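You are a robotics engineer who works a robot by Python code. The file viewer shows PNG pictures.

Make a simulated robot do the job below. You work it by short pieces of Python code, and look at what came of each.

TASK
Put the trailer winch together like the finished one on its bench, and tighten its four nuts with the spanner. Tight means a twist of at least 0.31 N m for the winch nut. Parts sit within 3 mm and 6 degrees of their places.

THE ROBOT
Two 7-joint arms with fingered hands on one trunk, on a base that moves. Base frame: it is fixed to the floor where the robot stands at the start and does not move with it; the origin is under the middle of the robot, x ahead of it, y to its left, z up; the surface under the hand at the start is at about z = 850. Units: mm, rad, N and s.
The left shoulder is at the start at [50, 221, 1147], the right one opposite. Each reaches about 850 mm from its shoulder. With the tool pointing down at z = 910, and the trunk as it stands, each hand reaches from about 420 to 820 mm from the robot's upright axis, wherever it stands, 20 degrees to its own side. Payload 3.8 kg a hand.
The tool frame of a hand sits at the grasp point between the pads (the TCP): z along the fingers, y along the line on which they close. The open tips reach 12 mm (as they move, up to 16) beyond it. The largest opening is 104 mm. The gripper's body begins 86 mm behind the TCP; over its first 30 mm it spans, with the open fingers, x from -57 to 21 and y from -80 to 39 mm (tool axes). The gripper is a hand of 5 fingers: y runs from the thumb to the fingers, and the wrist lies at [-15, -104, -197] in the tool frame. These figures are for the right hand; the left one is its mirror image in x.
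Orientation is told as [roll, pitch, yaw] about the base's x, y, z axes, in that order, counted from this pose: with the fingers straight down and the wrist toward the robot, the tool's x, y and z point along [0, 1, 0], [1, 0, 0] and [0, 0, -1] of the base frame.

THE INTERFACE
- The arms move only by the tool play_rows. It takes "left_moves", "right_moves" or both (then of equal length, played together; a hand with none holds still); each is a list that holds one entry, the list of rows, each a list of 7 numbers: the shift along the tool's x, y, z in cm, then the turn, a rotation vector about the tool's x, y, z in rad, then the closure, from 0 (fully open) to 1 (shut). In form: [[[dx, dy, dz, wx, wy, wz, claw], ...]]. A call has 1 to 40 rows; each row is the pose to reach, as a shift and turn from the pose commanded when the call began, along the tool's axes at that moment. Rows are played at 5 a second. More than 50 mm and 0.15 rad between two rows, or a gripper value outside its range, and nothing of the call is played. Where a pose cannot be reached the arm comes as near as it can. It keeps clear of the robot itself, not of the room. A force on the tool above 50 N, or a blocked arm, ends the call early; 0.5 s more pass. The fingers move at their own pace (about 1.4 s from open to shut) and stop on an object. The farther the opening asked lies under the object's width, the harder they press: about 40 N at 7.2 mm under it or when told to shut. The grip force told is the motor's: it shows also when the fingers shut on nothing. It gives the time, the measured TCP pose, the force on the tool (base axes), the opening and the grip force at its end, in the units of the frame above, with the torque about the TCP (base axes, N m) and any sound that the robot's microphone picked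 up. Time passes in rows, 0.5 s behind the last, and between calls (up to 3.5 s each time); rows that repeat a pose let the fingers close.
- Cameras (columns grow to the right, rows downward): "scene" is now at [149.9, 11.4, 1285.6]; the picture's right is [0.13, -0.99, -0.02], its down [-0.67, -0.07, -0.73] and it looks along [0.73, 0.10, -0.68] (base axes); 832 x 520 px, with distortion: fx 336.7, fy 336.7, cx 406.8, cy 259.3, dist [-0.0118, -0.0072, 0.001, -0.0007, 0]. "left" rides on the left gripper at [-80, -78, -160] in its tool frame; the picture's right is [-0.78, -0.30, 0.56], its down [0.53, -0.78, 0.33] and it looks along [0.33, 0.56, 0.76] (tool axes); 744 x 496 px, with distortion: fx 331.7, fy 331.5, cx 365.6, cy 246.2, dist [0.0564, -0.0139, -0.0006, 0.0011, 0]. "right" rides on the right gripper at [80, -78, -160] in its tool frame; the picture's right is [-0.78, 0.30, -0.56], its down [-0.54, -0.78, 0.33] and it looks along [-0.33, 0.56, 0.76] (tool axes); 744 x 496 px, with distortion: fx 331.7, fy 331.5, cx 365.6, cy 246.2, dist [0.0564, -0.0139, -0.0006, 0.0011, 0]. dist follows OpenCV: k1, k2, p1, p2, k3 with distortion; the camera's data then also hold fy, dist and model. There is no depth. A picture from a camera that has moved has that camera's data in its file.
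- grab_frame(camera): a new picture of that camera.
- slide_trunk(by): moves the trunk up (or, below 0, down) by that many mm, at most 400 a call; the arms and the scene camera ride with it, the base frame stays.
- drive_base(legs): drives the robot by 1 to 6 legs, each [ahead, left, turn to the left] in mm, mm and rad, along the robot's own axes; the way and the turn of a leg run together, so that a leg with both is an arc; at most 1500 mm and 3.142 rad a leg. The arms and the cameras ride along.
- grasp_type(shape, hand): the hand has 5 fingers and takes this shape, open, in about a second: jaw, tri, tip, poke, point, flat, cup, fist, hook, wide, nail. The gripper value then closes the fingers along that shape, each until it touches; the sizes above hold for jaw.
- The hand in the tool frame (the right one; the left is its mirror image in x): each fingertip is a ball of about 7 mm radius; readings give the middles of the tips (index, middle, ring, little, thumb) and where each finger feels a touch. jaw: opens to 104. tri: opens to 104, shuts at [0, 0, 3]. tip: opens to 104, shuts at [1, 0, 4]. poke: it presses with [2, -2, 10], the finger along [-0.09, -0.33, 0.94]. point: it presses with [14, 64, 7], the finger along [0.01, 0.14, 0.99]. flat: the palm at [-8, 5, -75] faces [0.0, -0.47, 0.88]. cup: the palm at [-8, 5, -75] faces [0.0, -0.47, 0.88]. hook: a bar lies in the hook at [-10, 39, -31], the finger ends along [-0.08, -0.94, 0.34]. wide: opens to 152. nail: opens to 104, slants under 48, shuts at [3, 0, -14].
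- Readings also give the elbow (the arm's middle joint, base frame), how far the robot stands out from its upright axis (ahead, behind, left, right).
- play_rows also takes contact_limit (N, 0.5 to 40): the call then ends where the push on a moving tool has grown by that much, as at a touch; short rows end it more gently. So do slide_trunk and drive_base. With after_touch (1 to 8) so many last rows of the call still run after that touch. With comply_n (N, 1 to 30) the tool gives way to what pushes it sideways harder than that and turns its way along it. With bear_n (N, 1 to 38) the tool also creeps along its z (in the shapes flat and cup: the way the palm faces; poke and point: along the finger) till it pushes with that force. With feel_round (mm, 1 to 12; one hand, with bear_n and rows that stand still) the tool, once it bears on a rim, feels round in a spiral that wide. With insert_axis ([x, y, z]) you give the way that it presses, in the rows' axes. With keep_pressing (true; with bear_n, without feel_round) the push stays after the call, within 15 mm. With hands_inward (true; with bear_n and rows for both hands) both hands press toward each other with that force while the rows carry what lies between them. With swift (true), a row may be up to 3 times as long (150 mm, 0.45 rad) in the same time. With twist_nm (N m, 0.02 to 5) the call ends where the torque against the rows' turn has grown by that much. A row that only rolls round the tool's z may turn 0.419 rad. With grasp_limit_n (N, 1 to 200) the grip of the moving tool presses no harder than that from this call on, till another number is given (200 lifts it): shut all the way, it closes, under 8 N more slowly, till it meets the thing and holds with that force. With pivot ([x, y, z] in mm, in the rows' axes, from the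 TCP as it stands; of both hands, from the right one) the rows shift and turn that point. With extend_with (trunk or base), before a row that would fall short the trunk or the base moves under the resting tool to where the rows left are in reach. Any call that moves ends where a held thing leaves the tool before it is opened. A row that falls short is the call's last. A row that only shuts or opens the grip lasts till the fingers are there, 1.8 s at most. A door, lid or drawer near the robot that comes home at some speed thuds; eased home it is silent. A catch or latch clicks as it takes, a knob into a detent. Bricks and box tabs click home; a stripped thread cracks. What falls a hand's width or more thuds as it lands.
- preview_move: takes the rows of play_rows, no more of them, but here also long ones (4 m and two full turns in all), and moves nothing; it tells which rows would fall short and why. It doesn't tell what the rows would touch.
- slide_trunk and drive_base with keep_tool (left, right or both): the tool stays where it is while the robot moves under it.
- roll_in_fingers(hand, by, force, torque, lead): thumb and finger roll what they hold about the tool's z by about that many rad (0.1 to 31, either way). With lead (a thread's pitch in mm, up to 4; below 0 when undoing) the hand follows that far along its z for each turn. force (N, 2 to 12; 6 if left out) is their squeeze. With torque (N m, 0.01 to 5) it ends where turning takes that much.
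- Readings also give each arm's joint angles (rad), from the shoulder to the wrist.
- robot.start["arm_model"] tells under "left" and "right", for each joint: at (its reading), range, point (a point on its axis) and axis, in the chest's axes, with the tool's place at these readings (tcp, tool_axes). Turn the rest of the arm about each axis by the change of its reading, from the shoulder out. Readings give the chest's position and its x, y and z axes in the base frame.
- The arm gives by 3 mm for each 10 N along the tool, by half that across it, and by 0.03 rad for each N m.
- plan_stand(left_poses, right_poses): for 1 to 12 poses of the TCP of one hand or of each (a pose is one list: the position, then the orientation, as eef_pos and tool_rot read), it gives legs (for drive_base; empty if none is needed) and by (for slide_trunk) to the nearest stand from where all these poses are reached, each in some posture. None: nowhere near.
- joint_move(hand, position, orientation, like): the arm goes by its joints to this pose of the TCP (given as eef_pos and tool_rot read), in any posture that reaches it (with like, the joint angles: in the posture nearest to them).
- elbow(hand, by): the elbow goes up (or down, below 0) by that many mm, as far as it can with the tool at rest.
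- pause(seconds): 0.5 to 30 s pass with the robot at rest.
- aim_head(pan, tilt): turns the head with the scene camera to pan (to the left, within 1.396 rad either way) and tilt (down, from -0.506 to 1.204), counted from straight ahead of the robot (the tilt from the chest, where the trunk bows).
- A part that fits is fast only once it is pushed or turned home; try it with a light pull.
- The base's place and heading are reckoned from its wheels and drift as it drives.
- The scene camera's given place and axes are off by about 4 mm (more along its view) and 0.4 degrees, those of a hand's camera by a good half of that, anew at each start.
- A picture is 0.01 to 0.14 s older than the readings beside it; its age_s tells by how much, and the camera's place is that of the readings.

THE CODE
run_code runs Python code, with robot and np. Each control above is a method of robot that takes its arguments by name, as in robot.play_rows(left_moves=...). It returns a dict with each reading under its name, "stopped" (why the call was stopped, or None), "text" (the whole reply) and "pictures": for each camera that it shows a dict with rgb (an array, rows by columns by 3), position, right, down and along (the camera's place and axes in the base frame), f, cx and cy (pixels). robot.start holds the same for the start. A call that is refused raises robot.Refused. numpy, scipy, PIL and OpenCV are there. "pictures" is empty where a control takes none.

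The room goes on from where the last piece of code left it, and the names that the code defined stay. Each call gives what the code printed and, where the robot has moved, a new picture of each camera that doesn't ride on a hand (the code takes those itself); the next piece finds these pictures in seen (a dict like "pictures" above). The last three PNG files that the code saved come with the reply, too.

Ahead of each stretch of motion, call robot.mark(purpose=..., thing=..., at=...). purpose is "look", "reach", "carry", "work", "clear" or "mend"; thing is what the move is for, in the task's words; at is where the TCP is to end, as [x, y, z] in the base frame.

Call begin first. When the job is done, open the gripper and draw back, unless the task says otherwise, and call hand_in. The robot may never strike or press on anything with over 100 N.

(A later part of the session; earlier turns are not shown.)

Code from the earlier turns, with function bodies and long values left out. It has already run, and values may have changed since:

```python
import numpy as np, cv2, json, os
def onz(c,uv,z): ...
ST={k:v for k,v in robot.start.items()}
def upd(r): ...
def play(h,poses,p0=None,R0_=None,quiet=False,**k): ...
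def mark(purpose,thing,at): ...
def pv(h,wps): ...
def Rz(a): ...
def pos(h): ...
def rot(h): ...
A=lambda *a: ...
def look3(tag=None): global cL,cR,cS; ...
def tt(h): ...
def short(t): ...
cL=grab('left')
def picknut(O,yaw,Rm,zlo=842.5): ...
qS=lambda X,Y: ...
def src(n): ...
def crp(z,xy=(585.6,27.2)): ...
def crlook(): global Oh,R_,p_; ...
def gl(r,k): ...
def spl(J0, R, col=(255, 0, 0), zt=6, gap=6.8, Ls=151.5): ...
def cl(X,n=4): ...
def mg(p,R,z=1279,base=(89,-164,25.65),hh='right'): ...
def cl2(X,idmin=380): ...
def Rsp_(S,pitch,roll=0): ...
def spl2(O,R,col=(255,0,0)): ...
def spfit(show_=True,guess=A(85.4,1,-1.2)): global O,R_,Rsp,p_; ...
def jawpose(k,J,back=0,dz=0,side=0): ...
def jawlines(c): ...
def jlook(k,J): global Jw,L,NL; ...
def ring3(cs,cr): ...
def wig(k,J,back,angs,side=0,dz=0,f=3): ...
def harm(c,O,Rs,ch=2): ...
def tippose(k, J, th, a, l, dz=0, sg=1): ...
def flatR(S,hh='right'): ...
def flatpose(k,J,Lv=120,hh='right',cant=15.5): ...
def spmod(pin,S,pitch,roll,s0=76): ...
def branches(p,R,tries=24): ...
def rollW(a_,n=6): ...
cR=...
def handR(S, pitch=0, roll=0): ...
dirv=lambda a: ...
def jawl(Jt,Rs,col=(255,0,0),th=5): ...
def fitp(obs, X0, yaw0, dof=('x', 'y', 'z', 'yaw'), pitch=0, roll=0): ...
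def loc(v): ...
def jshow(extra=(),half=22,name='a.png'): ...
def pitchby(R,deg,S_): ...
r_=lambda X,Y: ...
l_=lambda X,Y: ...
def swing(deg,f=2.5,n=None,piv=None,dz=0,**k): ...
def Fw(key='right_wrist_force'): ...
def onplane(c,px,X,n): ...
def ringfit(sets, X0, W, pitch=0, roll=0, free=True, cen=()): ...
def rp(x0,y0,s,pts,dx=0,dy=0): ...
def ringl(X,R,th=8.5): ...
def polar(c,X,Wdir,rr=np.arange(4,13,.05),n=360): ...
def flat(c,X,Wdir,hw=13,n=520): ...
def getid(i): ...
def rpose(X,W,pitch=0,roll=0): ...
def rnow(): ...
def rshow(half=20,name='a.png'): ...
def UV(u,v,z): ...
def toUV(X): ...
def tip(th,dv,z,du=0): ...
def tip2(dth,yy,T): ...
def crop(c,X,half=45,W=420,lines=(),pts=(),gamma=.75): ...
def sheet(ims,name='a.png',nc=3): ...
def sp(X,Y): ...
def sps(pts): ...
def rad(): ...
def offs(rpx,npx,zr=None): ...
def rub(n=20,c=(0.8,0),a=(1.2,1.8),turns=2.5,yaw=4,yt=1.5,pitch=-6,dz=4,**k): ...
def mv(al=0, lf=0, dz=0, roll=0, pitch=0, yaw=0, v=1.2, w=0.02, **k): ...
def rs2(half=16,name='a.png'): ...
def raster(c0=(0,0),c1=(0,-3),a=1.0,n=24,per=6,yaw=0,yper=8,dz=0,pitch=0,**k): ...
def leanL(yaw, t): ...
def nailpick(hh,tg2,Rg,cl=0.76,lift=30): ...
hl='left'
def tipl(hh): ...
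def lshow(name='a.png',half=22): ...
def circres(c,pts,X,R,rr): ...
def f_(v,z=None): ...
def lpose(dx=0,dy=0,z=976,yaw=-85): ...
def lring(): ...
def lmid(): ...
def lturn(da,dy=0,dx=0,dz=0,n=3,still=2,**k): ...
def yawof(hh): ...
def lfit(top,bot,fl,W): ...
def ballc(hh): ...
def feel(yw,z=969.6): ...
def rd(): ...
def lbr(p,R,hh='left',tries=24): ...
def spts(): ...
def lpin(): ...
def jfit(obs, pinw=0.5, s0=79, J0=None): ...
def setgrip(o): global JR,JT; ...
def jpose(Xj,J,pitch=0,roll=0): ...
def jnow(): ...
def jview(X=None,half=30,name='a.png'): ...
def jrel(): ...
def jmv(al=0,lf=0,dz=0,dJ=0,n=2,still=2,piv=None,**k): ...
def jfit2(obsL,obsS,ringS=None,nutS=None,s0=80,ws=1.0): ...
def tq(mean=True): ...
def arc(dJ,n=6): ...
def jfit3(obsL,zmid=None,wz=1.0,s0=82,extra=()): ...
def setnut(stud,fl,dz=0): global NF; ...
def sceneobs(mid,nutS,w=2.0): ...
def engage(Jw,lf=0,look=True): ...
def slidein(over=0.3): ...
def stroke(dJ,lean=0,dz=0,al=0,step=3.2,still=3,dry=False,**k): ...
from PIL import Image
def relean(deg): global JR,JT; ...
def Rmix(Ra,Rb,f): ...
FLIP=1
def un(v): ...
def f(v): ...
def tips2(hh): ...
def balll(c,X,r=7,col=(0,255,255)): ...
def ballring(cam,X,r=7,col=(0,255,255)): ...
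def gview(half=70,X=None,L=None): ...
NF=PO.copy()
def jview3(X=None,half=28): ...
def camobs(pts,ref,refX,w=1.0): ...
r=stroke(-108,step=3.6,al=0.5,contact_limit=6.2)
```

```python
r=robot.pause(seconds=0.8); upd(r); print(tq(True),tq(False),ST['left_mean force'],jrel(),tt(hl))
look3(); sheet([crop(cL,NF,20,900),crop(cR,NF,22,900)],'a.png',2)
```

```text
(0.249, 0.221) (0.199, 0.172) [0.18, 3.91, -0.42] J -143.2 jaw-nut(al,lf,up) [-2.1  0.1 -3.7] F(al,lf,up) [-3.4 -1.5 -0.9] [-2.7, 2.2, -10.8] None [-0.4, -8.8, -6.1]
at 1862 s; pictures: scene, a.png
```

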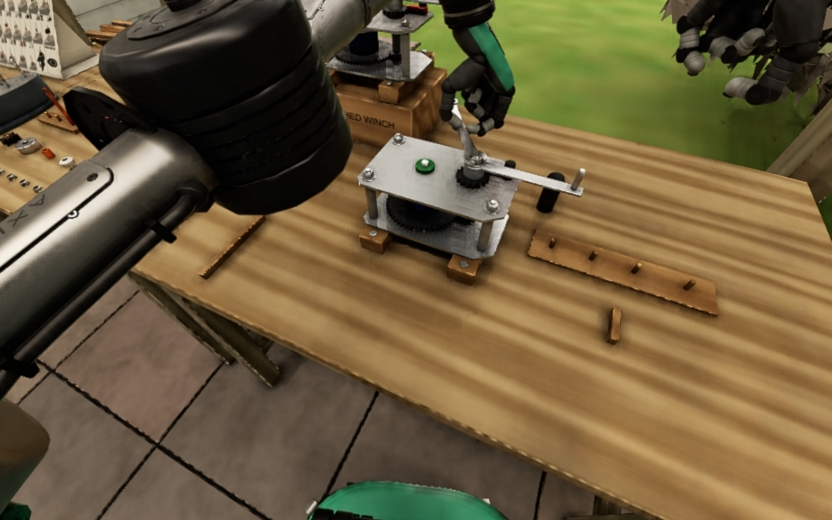

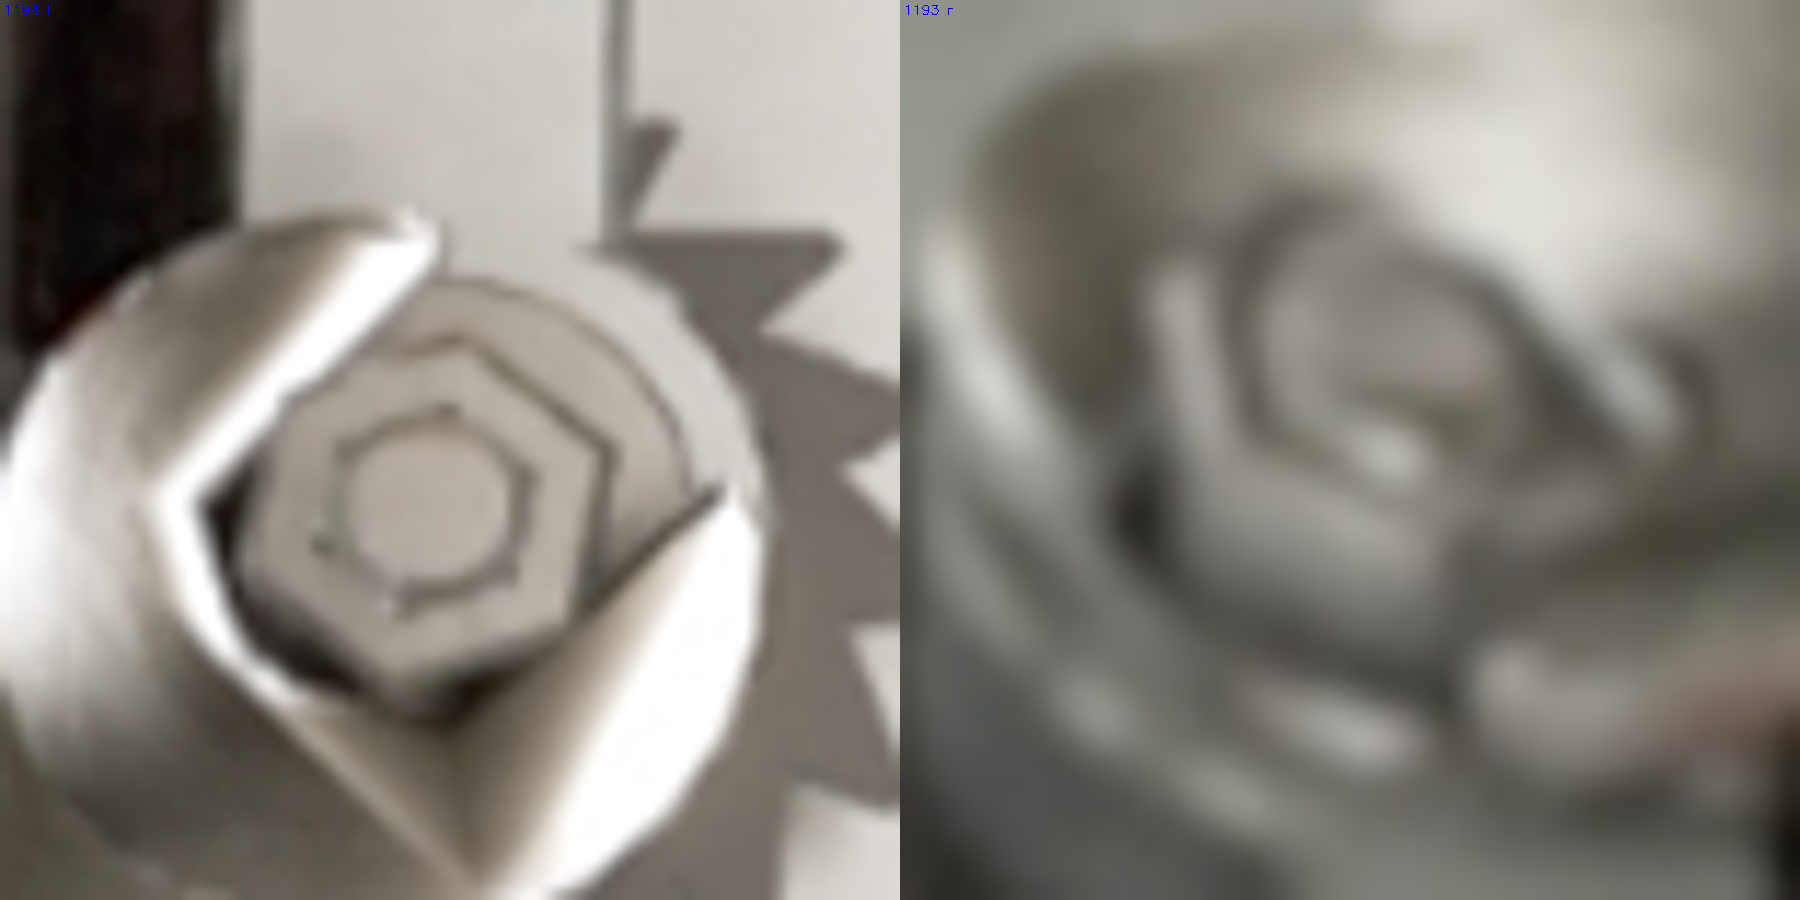

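```python
def hexang(pts,z):
    X=np.array([onz(*sp(x,y),z) for x,y in pts]); c_=X.mean(0); a_=np.degrees(np.arctan2(*(X-c_)[:,1::-1].T)); m=np.degrees(np.angle(np.exp(6j*np.radians(a_)).mean()))/6
    print('centre',c_,'corners',np.round(a_%60,1),'Jn',round(m%60,1)); return m%60,c_
Jn,cc_=hexang([(460,340),(610,450),(570,630),(395,700),(240,570),(285,400)],1002.5)
Z=Rz(np.radians(4)); pu=NF+Z@(pos(hl)-NF)-1.2*dirv(-124); Ru=Z@rot(hl)
print(short(pv(hl,[(pu,Ru),(pu+A(0,0,9),Ru),(pu+A(0,0,9)-5*dirv(-124),Ru)])))
mark('clear','spanner',pu)
r=jmv(-1.2,0,0,dJ=4,n=2,still=2); print(tq())
```

```text
centre [ 586.27   26.96 1002.5 ] corners [27.9 28.6 27.1 29.8 25.6 26.1] Jn 27.5
every row is in reach
J -139.4 jaw-nut(al,lf,up) [-0.5 -0.4 -3.4] F(al,lf,up) [-0.9  0.5 -0.5] mean [-0.7  0.4 -0.6] w 5.9 [-3.4, 4.6, -11.8] None [-0.2, -8.1, -7.6] 
(0.008, -0.02)
at 1863 s; pictures: scene
```

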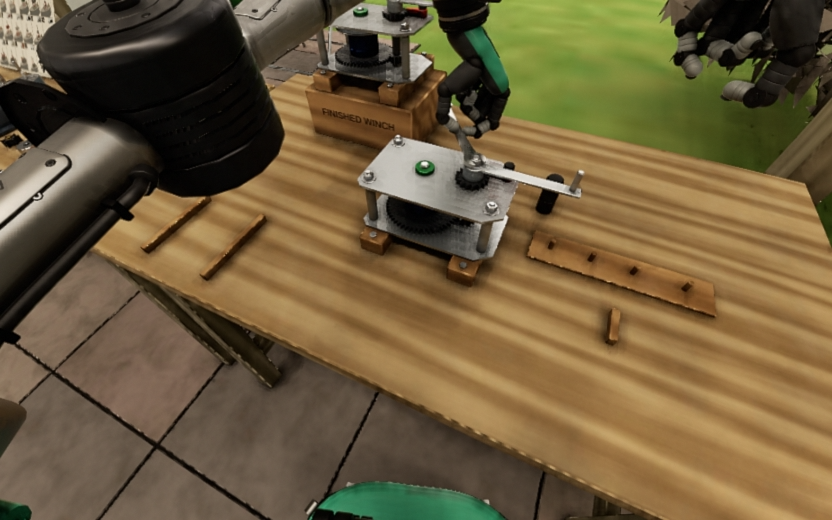

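```python
p0=pos(hl); R0=rot(hl); dj=dirv(-123.5)
rowsA=[(p0-s_*dj+A(0,0,z_),R0,1) for s_,z_ in [(1.2,0.3),(3.5,1),(6,2),(8,3.5),(9.5,5.5),(10.5,8)]]
pv1=short(pv(hl,[(a_,b_) for a_,b_,c_ in rowsA])); print(pv1)
if pv1.startswith('every'):
    r=play(hl,rowsA,quiet=True,contact_limit=3.5); print(r['stopped'],jrel(),tt(hl),ST['left_gripper_width'])
    look3(); jview3(half=24)
```

```text
every row is in reach
None J -139.4 jaw-nut(al,lf,up) [-9.4 -2.3  5.3] F(al,lf,up) [-0.4  0.4 -1.6] [-2.5, 4.6, -11.2] None [0.1, -7.7, -6.9] 5.9
at 1865 s; pictures: scene, a.png
```

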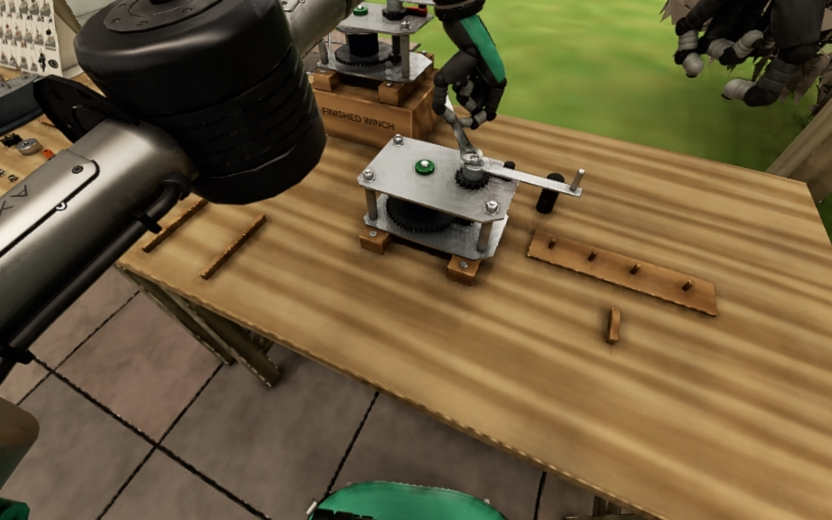

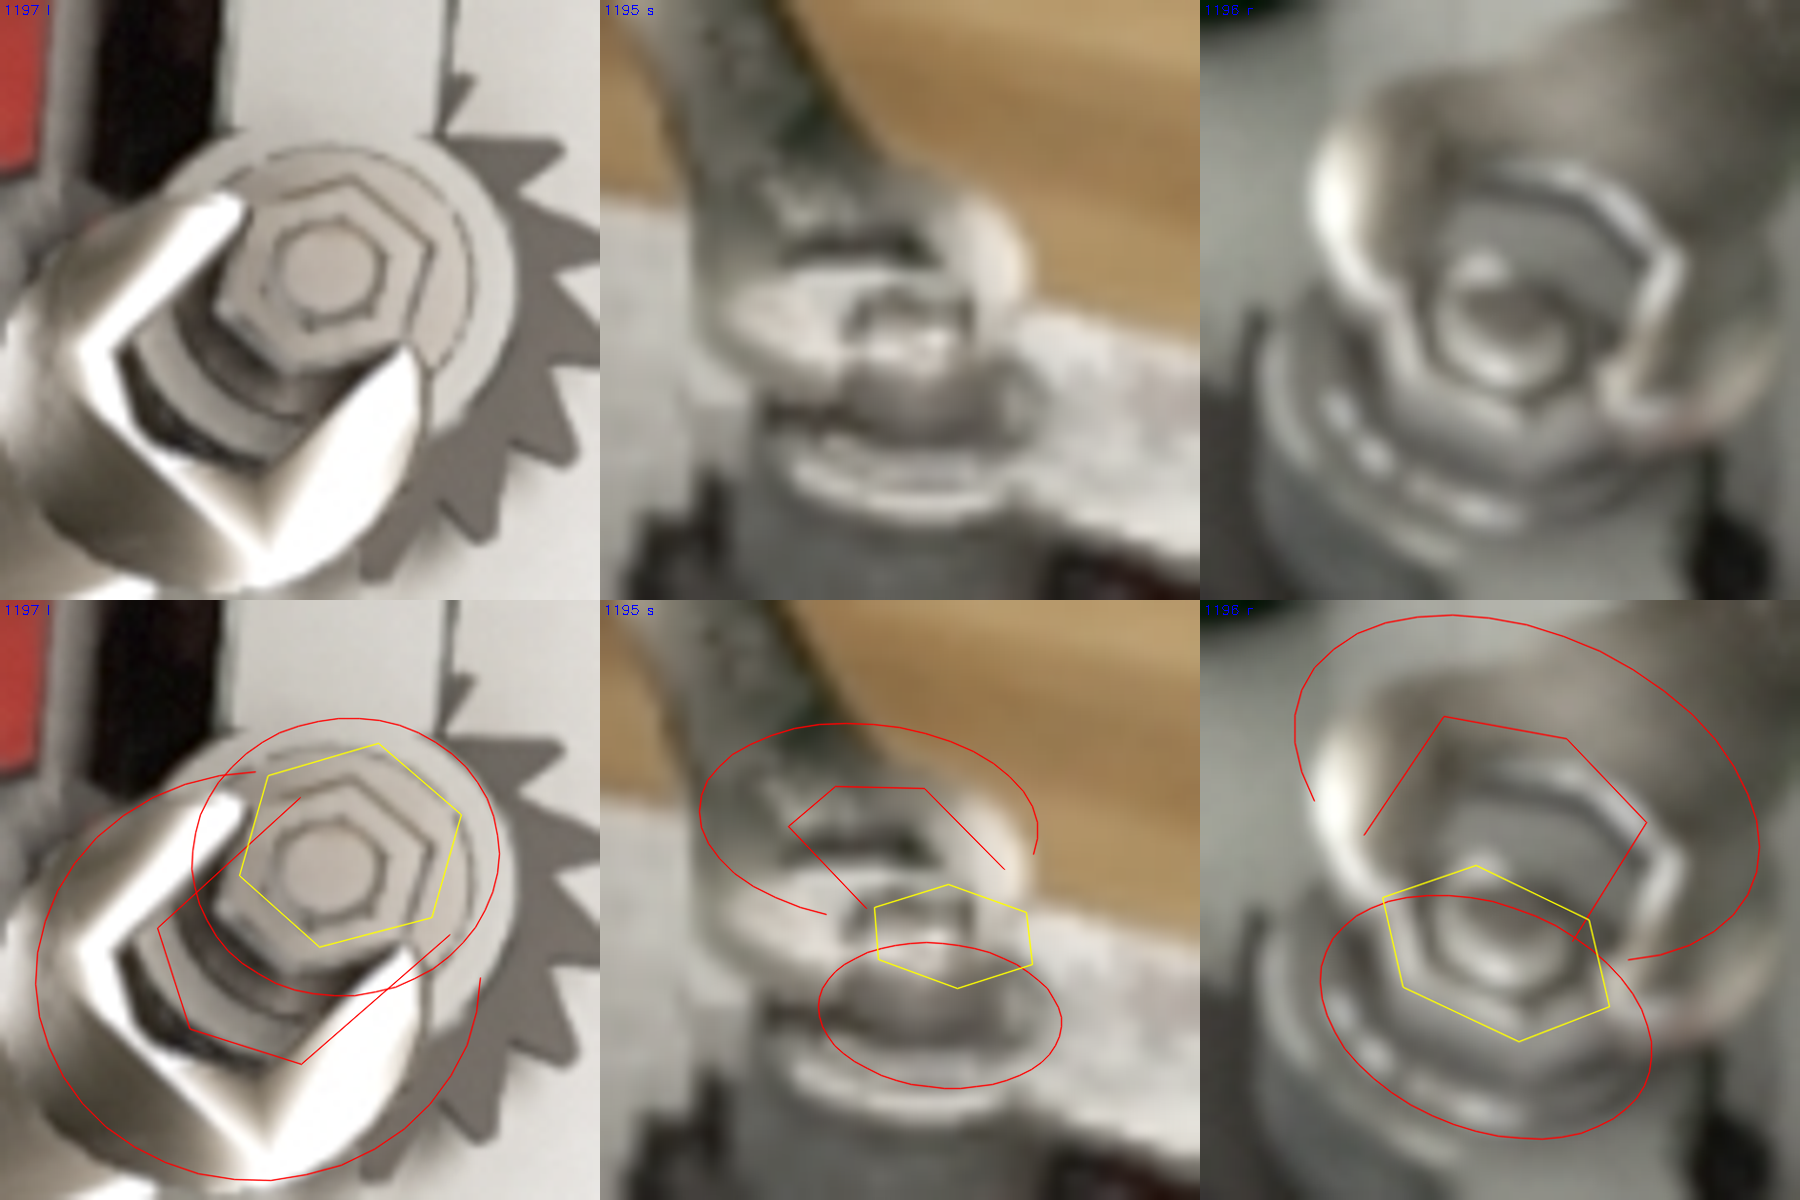

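```python
p0=pos(hl); R0=rot(hl); dj=dirv(-123.5); NF=A(585.8,25.6,999.3)
def swing(J1,back,up,pre=((2,1.5,0),(4,3,0.5),(6,4,2)),n=14):
    p0=pos(hl); R0=rot(hl); Xj,Rj=jnow(); J0=np.degrees(np.arctan2(Rj[1,0],Rj[0,0])); dj=dirv(J0+15.5*FLIP); rows=[]
    for s_,z_,a_ in pre:
        Z=Rz(np.radians(a_)); rows.append((NF+Z@(p0-s_*dj-NF)+A(0,0,z_),Z@R0,1))
    s0,z0,a0=pre[-1]
    for i in range(n):
        f=(i+1)/n; g=(1-np.cos(np.pi*f))/2*0.7+0.3*f; Z=Rz(np.radians(a0+(J1-J0-a0)*g)); s_=s0+(back-s0)*min(1,3*f); z_=z0+(up-z0)*g
        rows.append((NF+Z@(p0-s_*dj-NF)+A(0,0,z_),Z@R0,1))
    return rows
rowsA=swing(-78,9.5,2); pv1=short(pv(hl,[(a_,b_) for a_,b_,c_ in rowsA])); print(pv1)
if pv1.startswith('every'):
    mark('carry','spanner',rowsA[-1][0])
    r=play(hl,rowsA,quiet=True); print(r['stopped'],jrel(),tt(hl),ST['left_gripper_width'])
    look3(); jview3(half=26)
```

```text
left : row 1, 2, 3 (row 1: the arm is stretched; short by 4.0 mm and 0.0 rad; another posture of the arm reaches the last pose)
at 1865 s; pictures: scene
```

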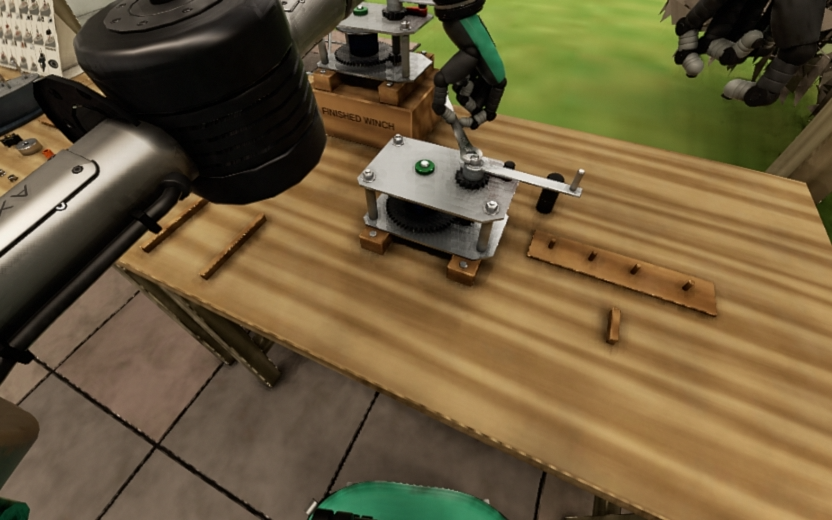

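```python
rowsA=swing(-78,9.5,3,pre=((0,2,0.8),(0,5,1.6),(0.5,7.5,3.5))); pv1=short(pv(hl,[(a_,b_) for a_,b_,c_ in rowsA])); print(pv1)
if pv1.startswith('every'):
    mark('carry','spanner',rowsA[-1][0])
    r=play(hl,rowsA,quiet=True); print(r['stopped'],jrel(),tt(hl),ST['left_gripper_width'])
    look3(); jview3(half=26)
```

```text
every row is in reach
None J -78.1 jaw-nut(al,lf,up) [-16.1   2.    6.7] F(al,lf,up) [-0.4 -0.  -0.5] [-2.7, 3.8, -12.0] None [-2.0, -7.7, -6.7] 5.9
at 1869 s; pictures: scene, a.png
```

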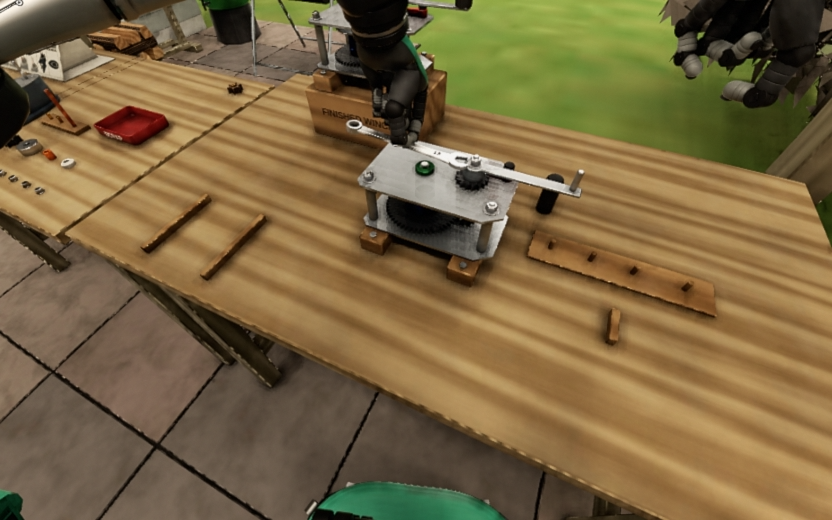

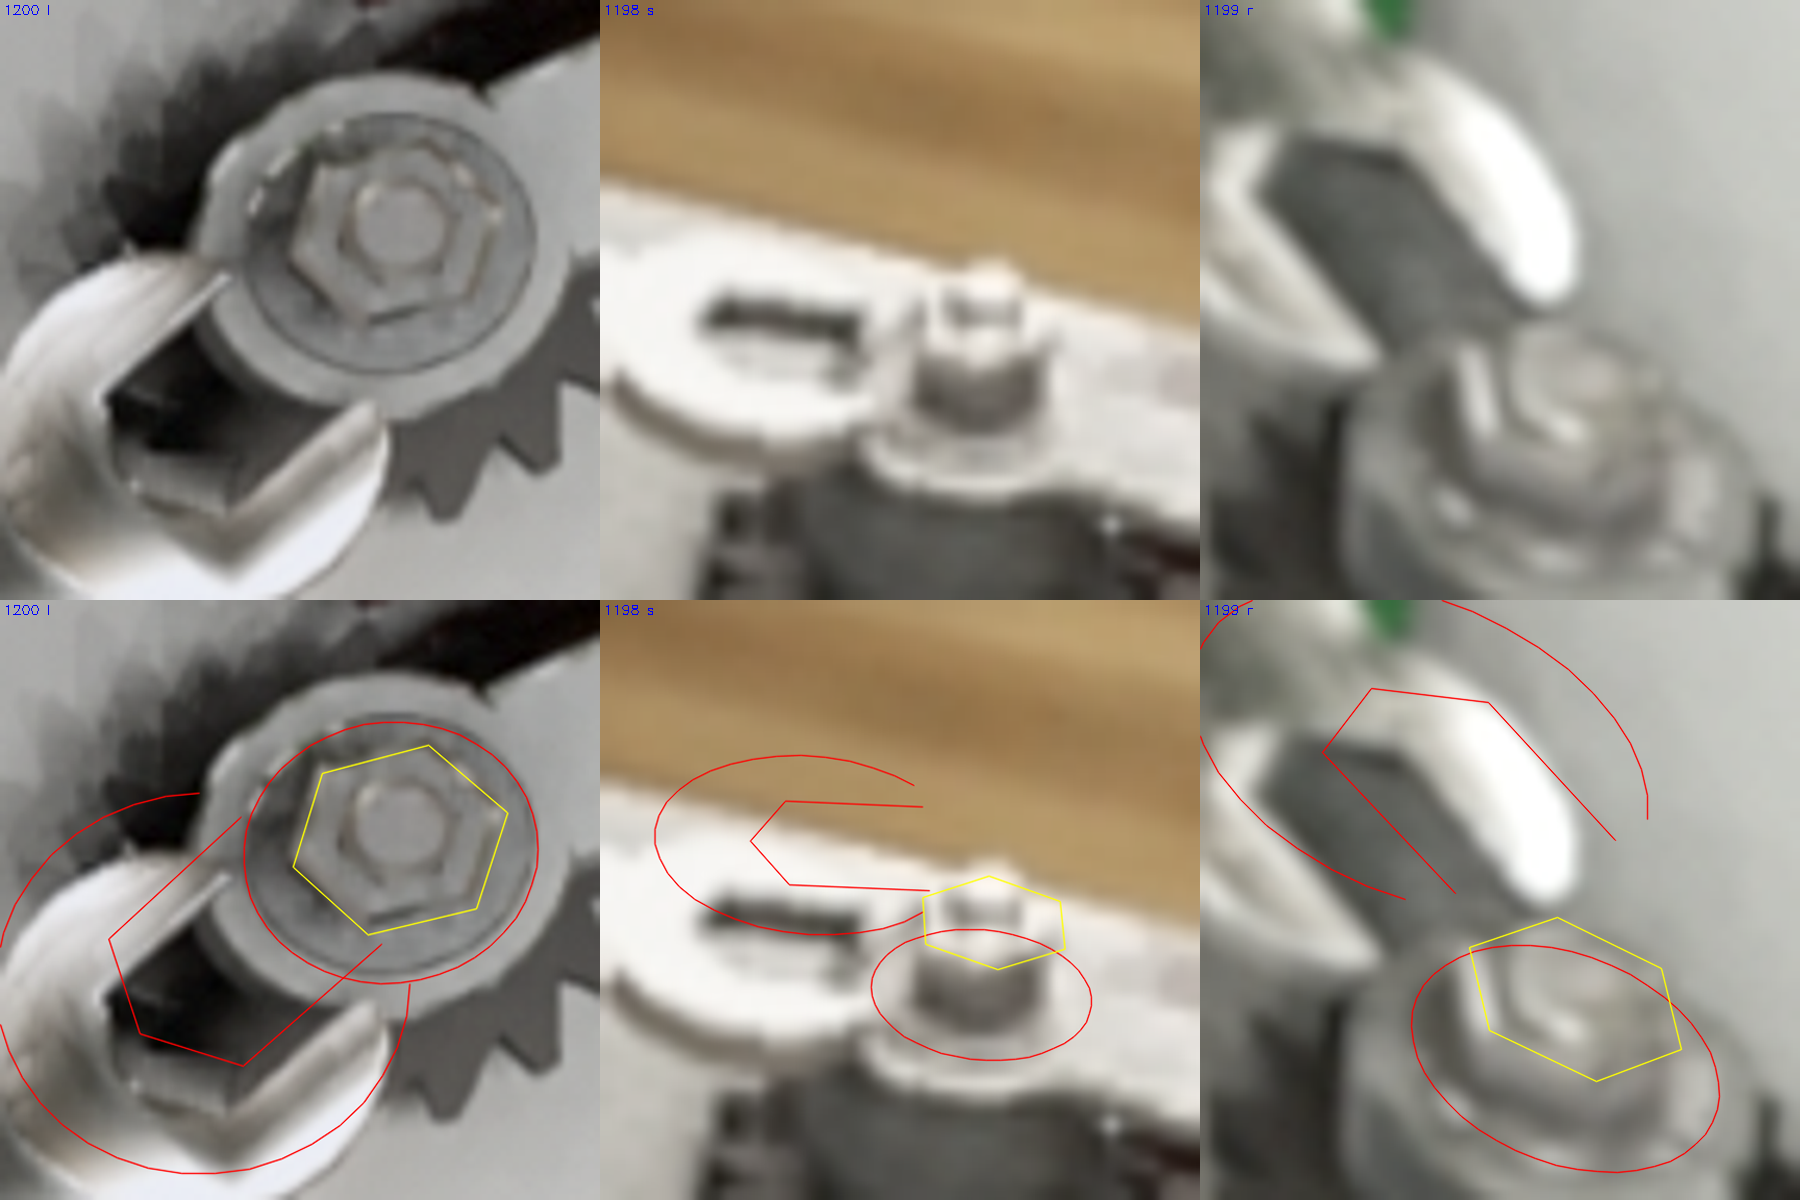

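```python
setnut((401,224),(390,243),dz=32)
exR=camobs([(1528,300,'tipL'),(1405,155,'inL'),(1292,133,'throat'),(1250,192,'inR'),(1385,355,'tipR')],(1565,410),NF+A(0,0,3.2),1.0)
exS=camobs([(728,296,'inL'),(868,310,'tipL'),(700,320,'throat'),(868,385,'tipR')],(980,320),NF+A(0,0,3.2),1.0)
obs=[(232,278,'tipL'),(105,400,'inL'),(132,488,'throat'),(228,510,'inR'),(372,402,'tipR')]
o=jfit5(obs,r0=0,wr=0.05,extra=exR+exS,s0=78); print(lpin(),NF); setgrip(o); print(jrel())
```

```text
nut [ 586.65   25.41 1005.3 ] [586.38  25.22 995.  ]
right off [-2.26  0.76]
scene off [-1.37  0.05]
J -79.1 pitch -6.7 roll -7.7 s 80.6 jaw centre [576.3  42.5 998.1] res [-0.1  0.4  0.1 -1.6  0.4 -1.3  0.8  0.4 -1.2 -0.2 -0.2  0.5  0.1  0.2 -0.   0.1 -0.9  0.3 -1.7 -0.7  0.1 -0.6 -0.5  0.  -0.3 -0.3  0.  -0.2  0.3 -1.4 -0.5 -0.4  0. ]
[ 562.84  112.74 1007.77] [586.52  25.32 999.3 ]
J -79.1 jaw-nut(al,lf,up) [-19.9  -1.5  -1.2] F(al,lf,up) [-0.4 -0.  -0.5]
at 1869 s; pictures: none, as the robot has not moved
```

```python
r=engage(-78)
look3(); jview3(half=22); print(tt(hl),ST['left_gripper_width'],stroke(-58,dry=True))
```

```text
None J -77.9 jaw-nut(al,lf,up) [-15.3  -1.1   1.9] F(al,lf,up) [-0.7 -0.1 -1.2]
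[-3.2, 4.9, -12.0] None [-2.6, -7.6, -7.4] 5.9 every row is in reach
at 1871 s; pictures: scene, a.png
```

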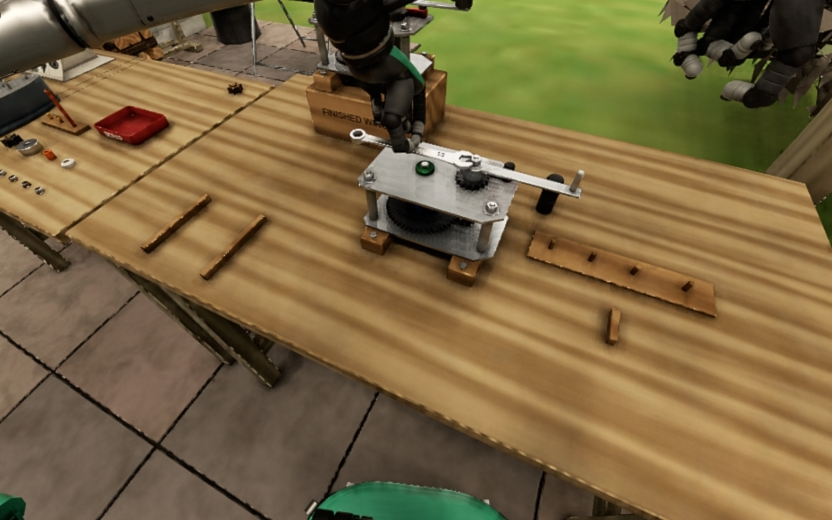

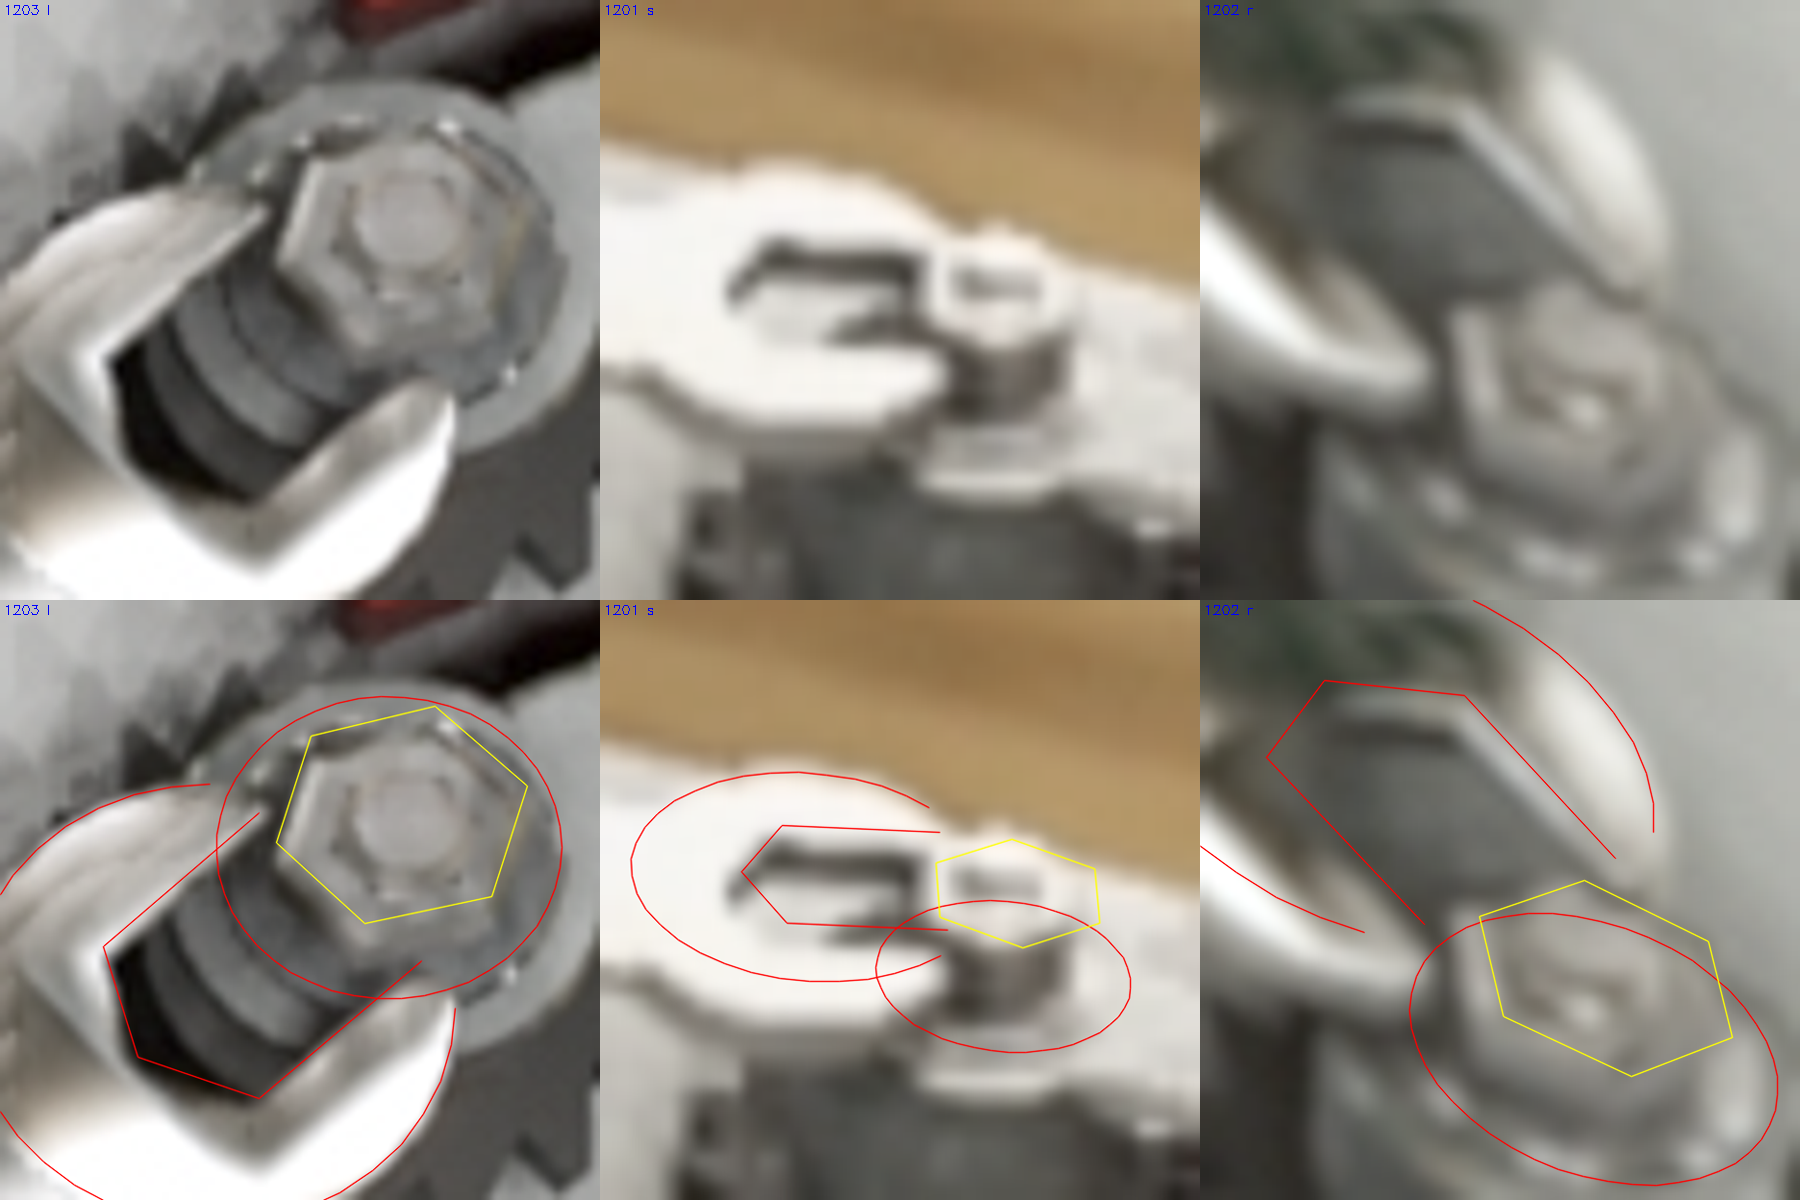

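```python
r=jmv(13.2,0.8,-1.0,n=11,still=0,contact_limit=3)
look3(); jview3(half=22)
```

```text
J -77.9 jaw-nut(al,lf,up) [-7.4 -1.8  0.6] F(al,lf,up) [-0.5  0.3 -0.6] mean None w 0.5 [-3.2, 4.9, -12.0] None [-2.6, -7.6, -7.4] stopped in row 7 (left hand): the held thing left the tool; the comman
at 1873 s; pictures: scene, a.png
```

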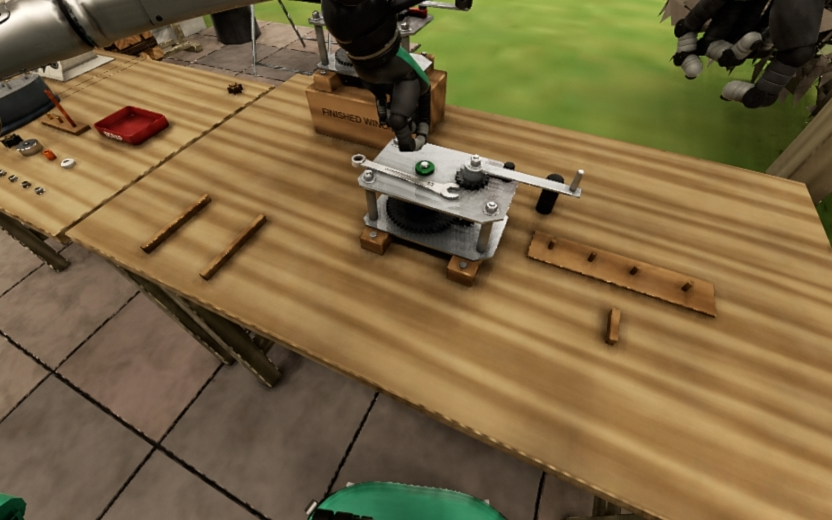

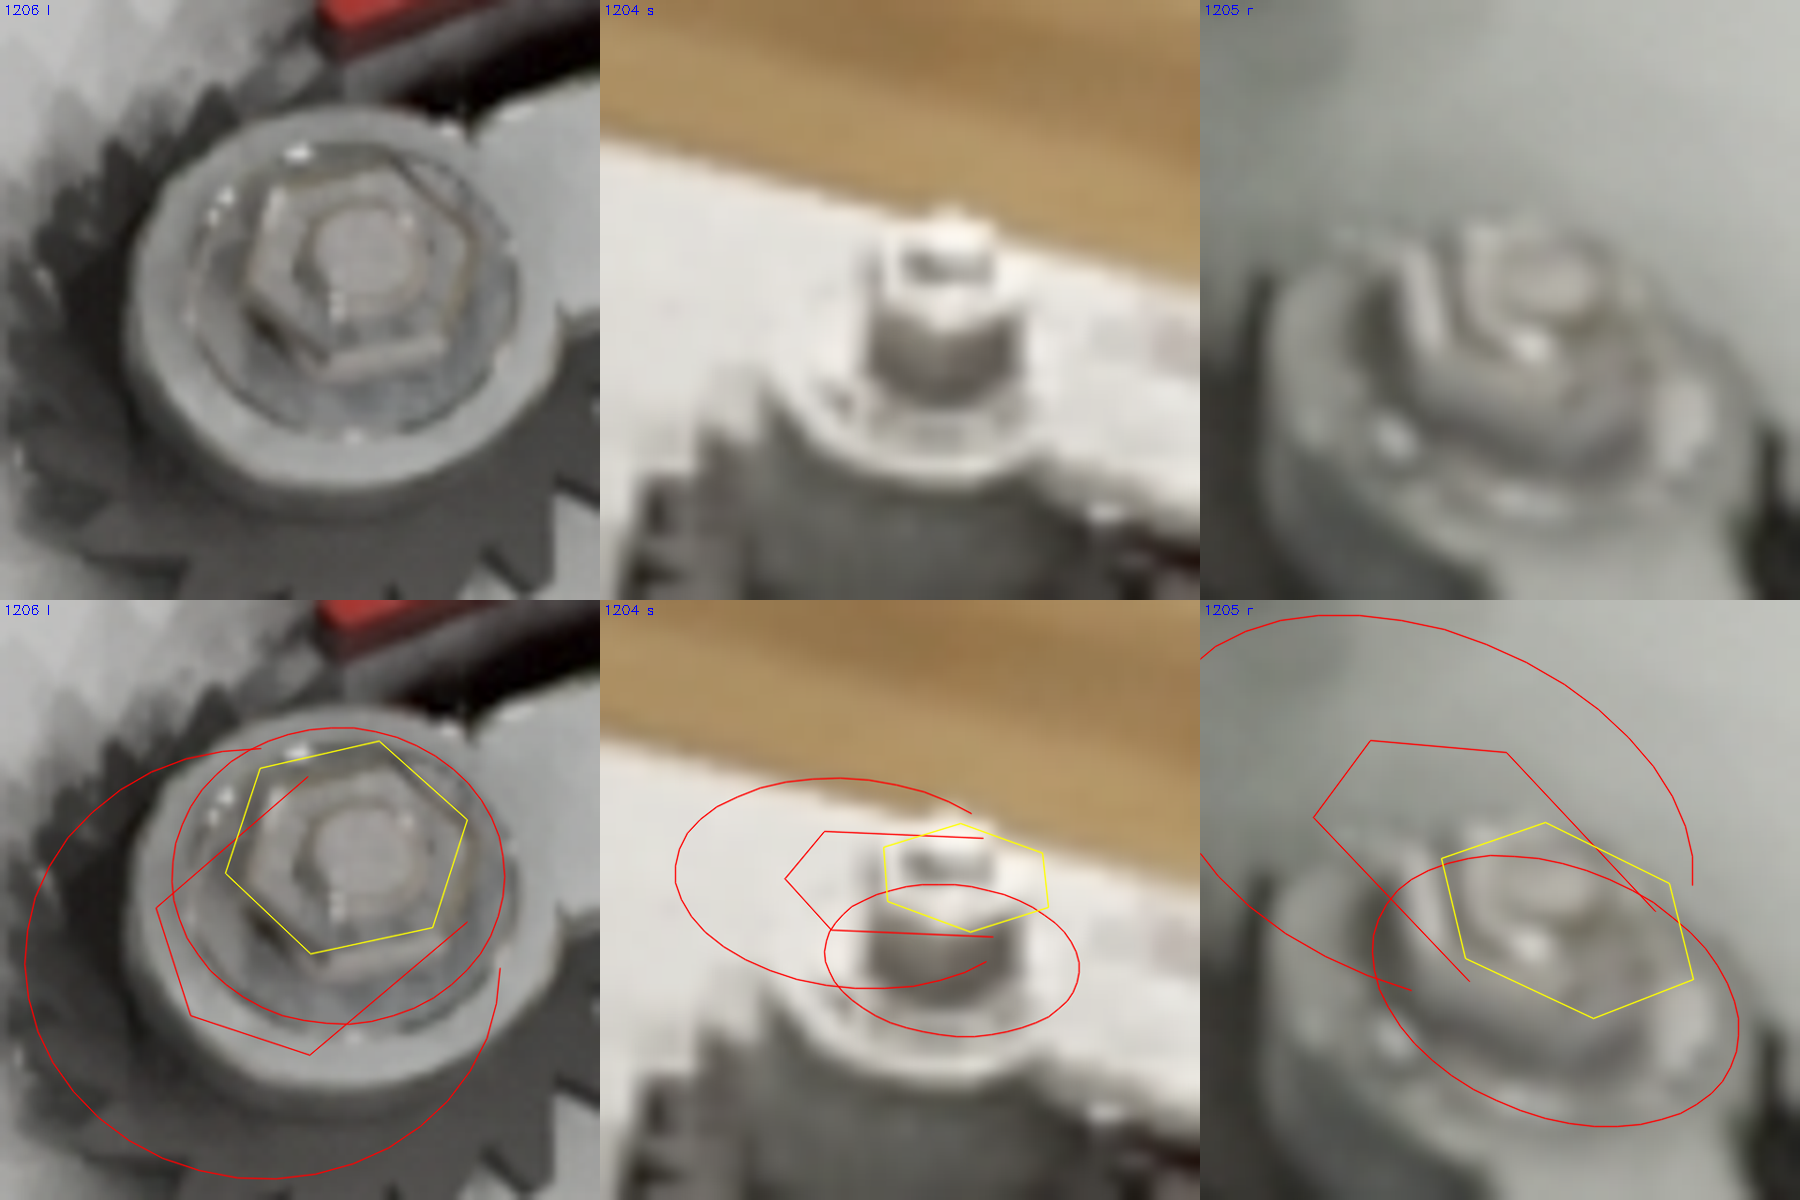

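```python
Xc=UV(-35,25,965)
sheet([crop(cS,Xc,110,900),crop(cR,Xc,110,900)],'a.png',2); Image.fromarray(cL['rgb']).save('c.png'); print(pos(hl),yawof(hl),ST['left_tool_rot'])
```

```text
[564.88 101.92 991.9 ] 12.131911608226922 [-0.201, 0.286, 0.226]
at 1873 s; pictures: a.png, c.png
```

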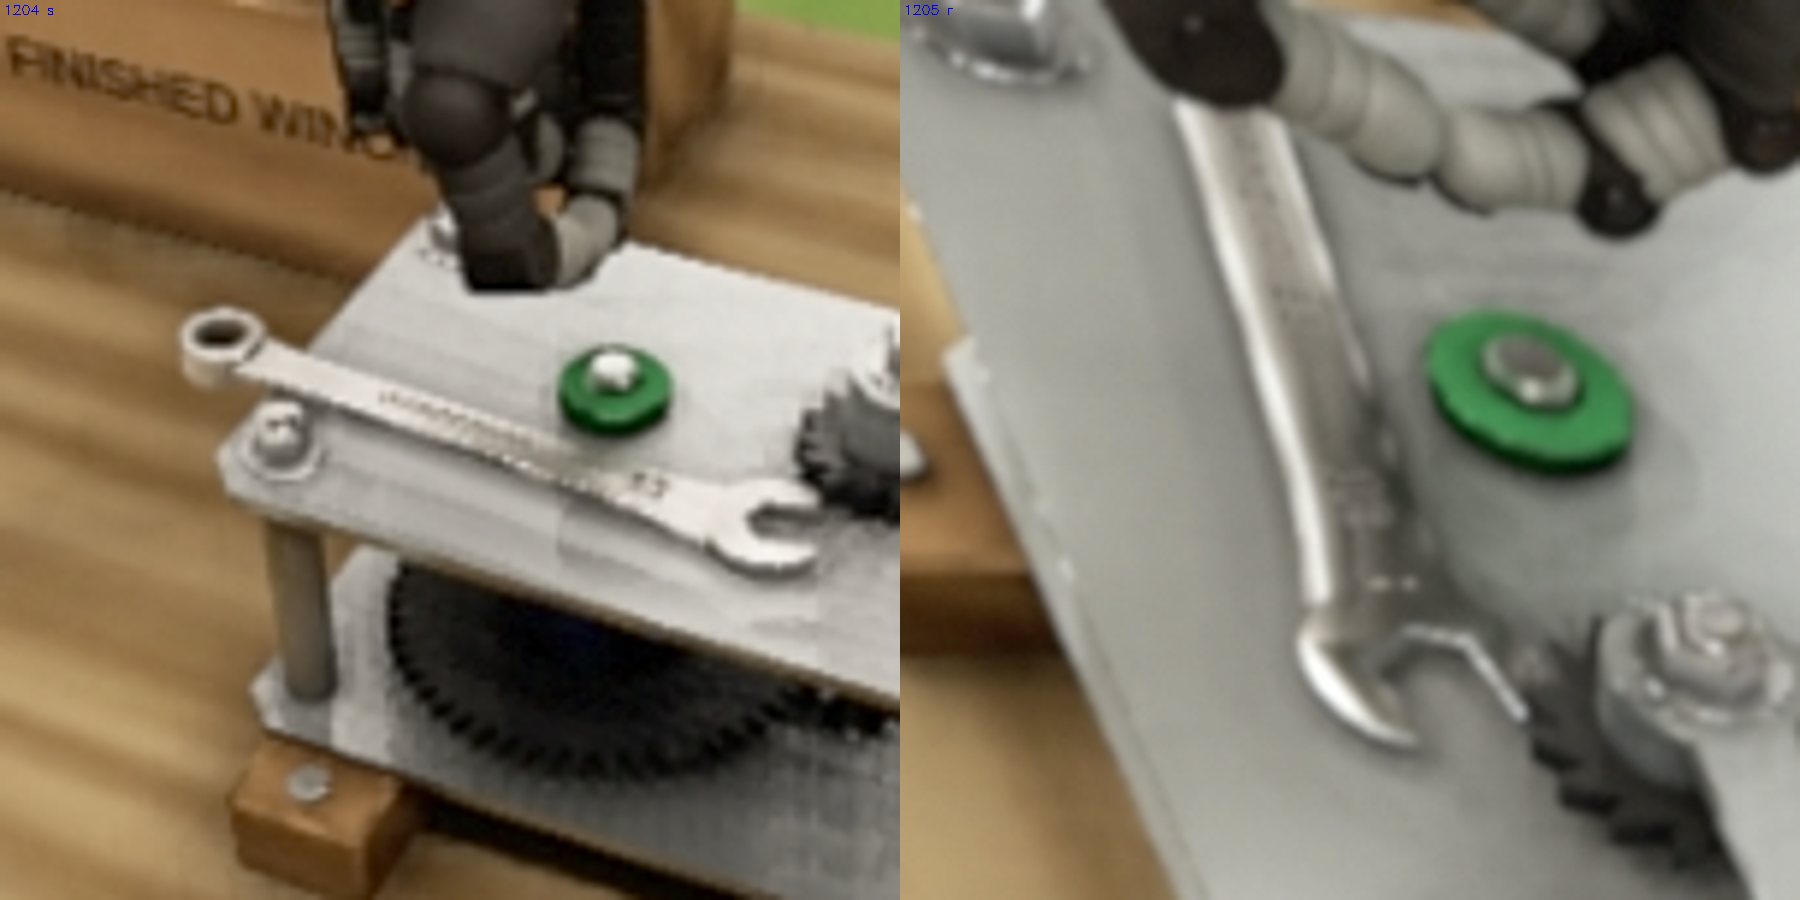

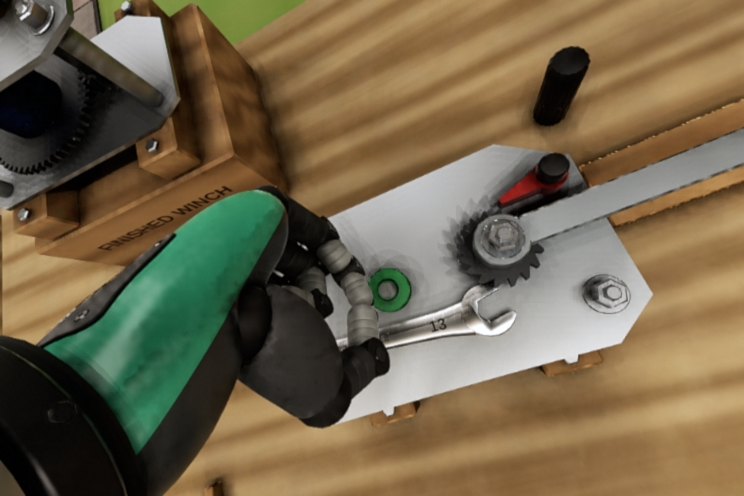

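```python
Xj_=onz(*sp(1440,680),967); Xr_=onz(*sp(222,335),972); print(toUV(Xj_),toUV(Xr_))
sheet([crop(cL,Xj_,25,900),crop(cR,Xj_,28,900),crop(cS,Xr_+A(0,-15,0),40,900),crop(cS,Xj_,40,900)],'a.png',2)
```

```text
[-31.3 -55.1 967. ] [-24.4  94.1 972. ]
at 1873 s; pictures: a.png
```

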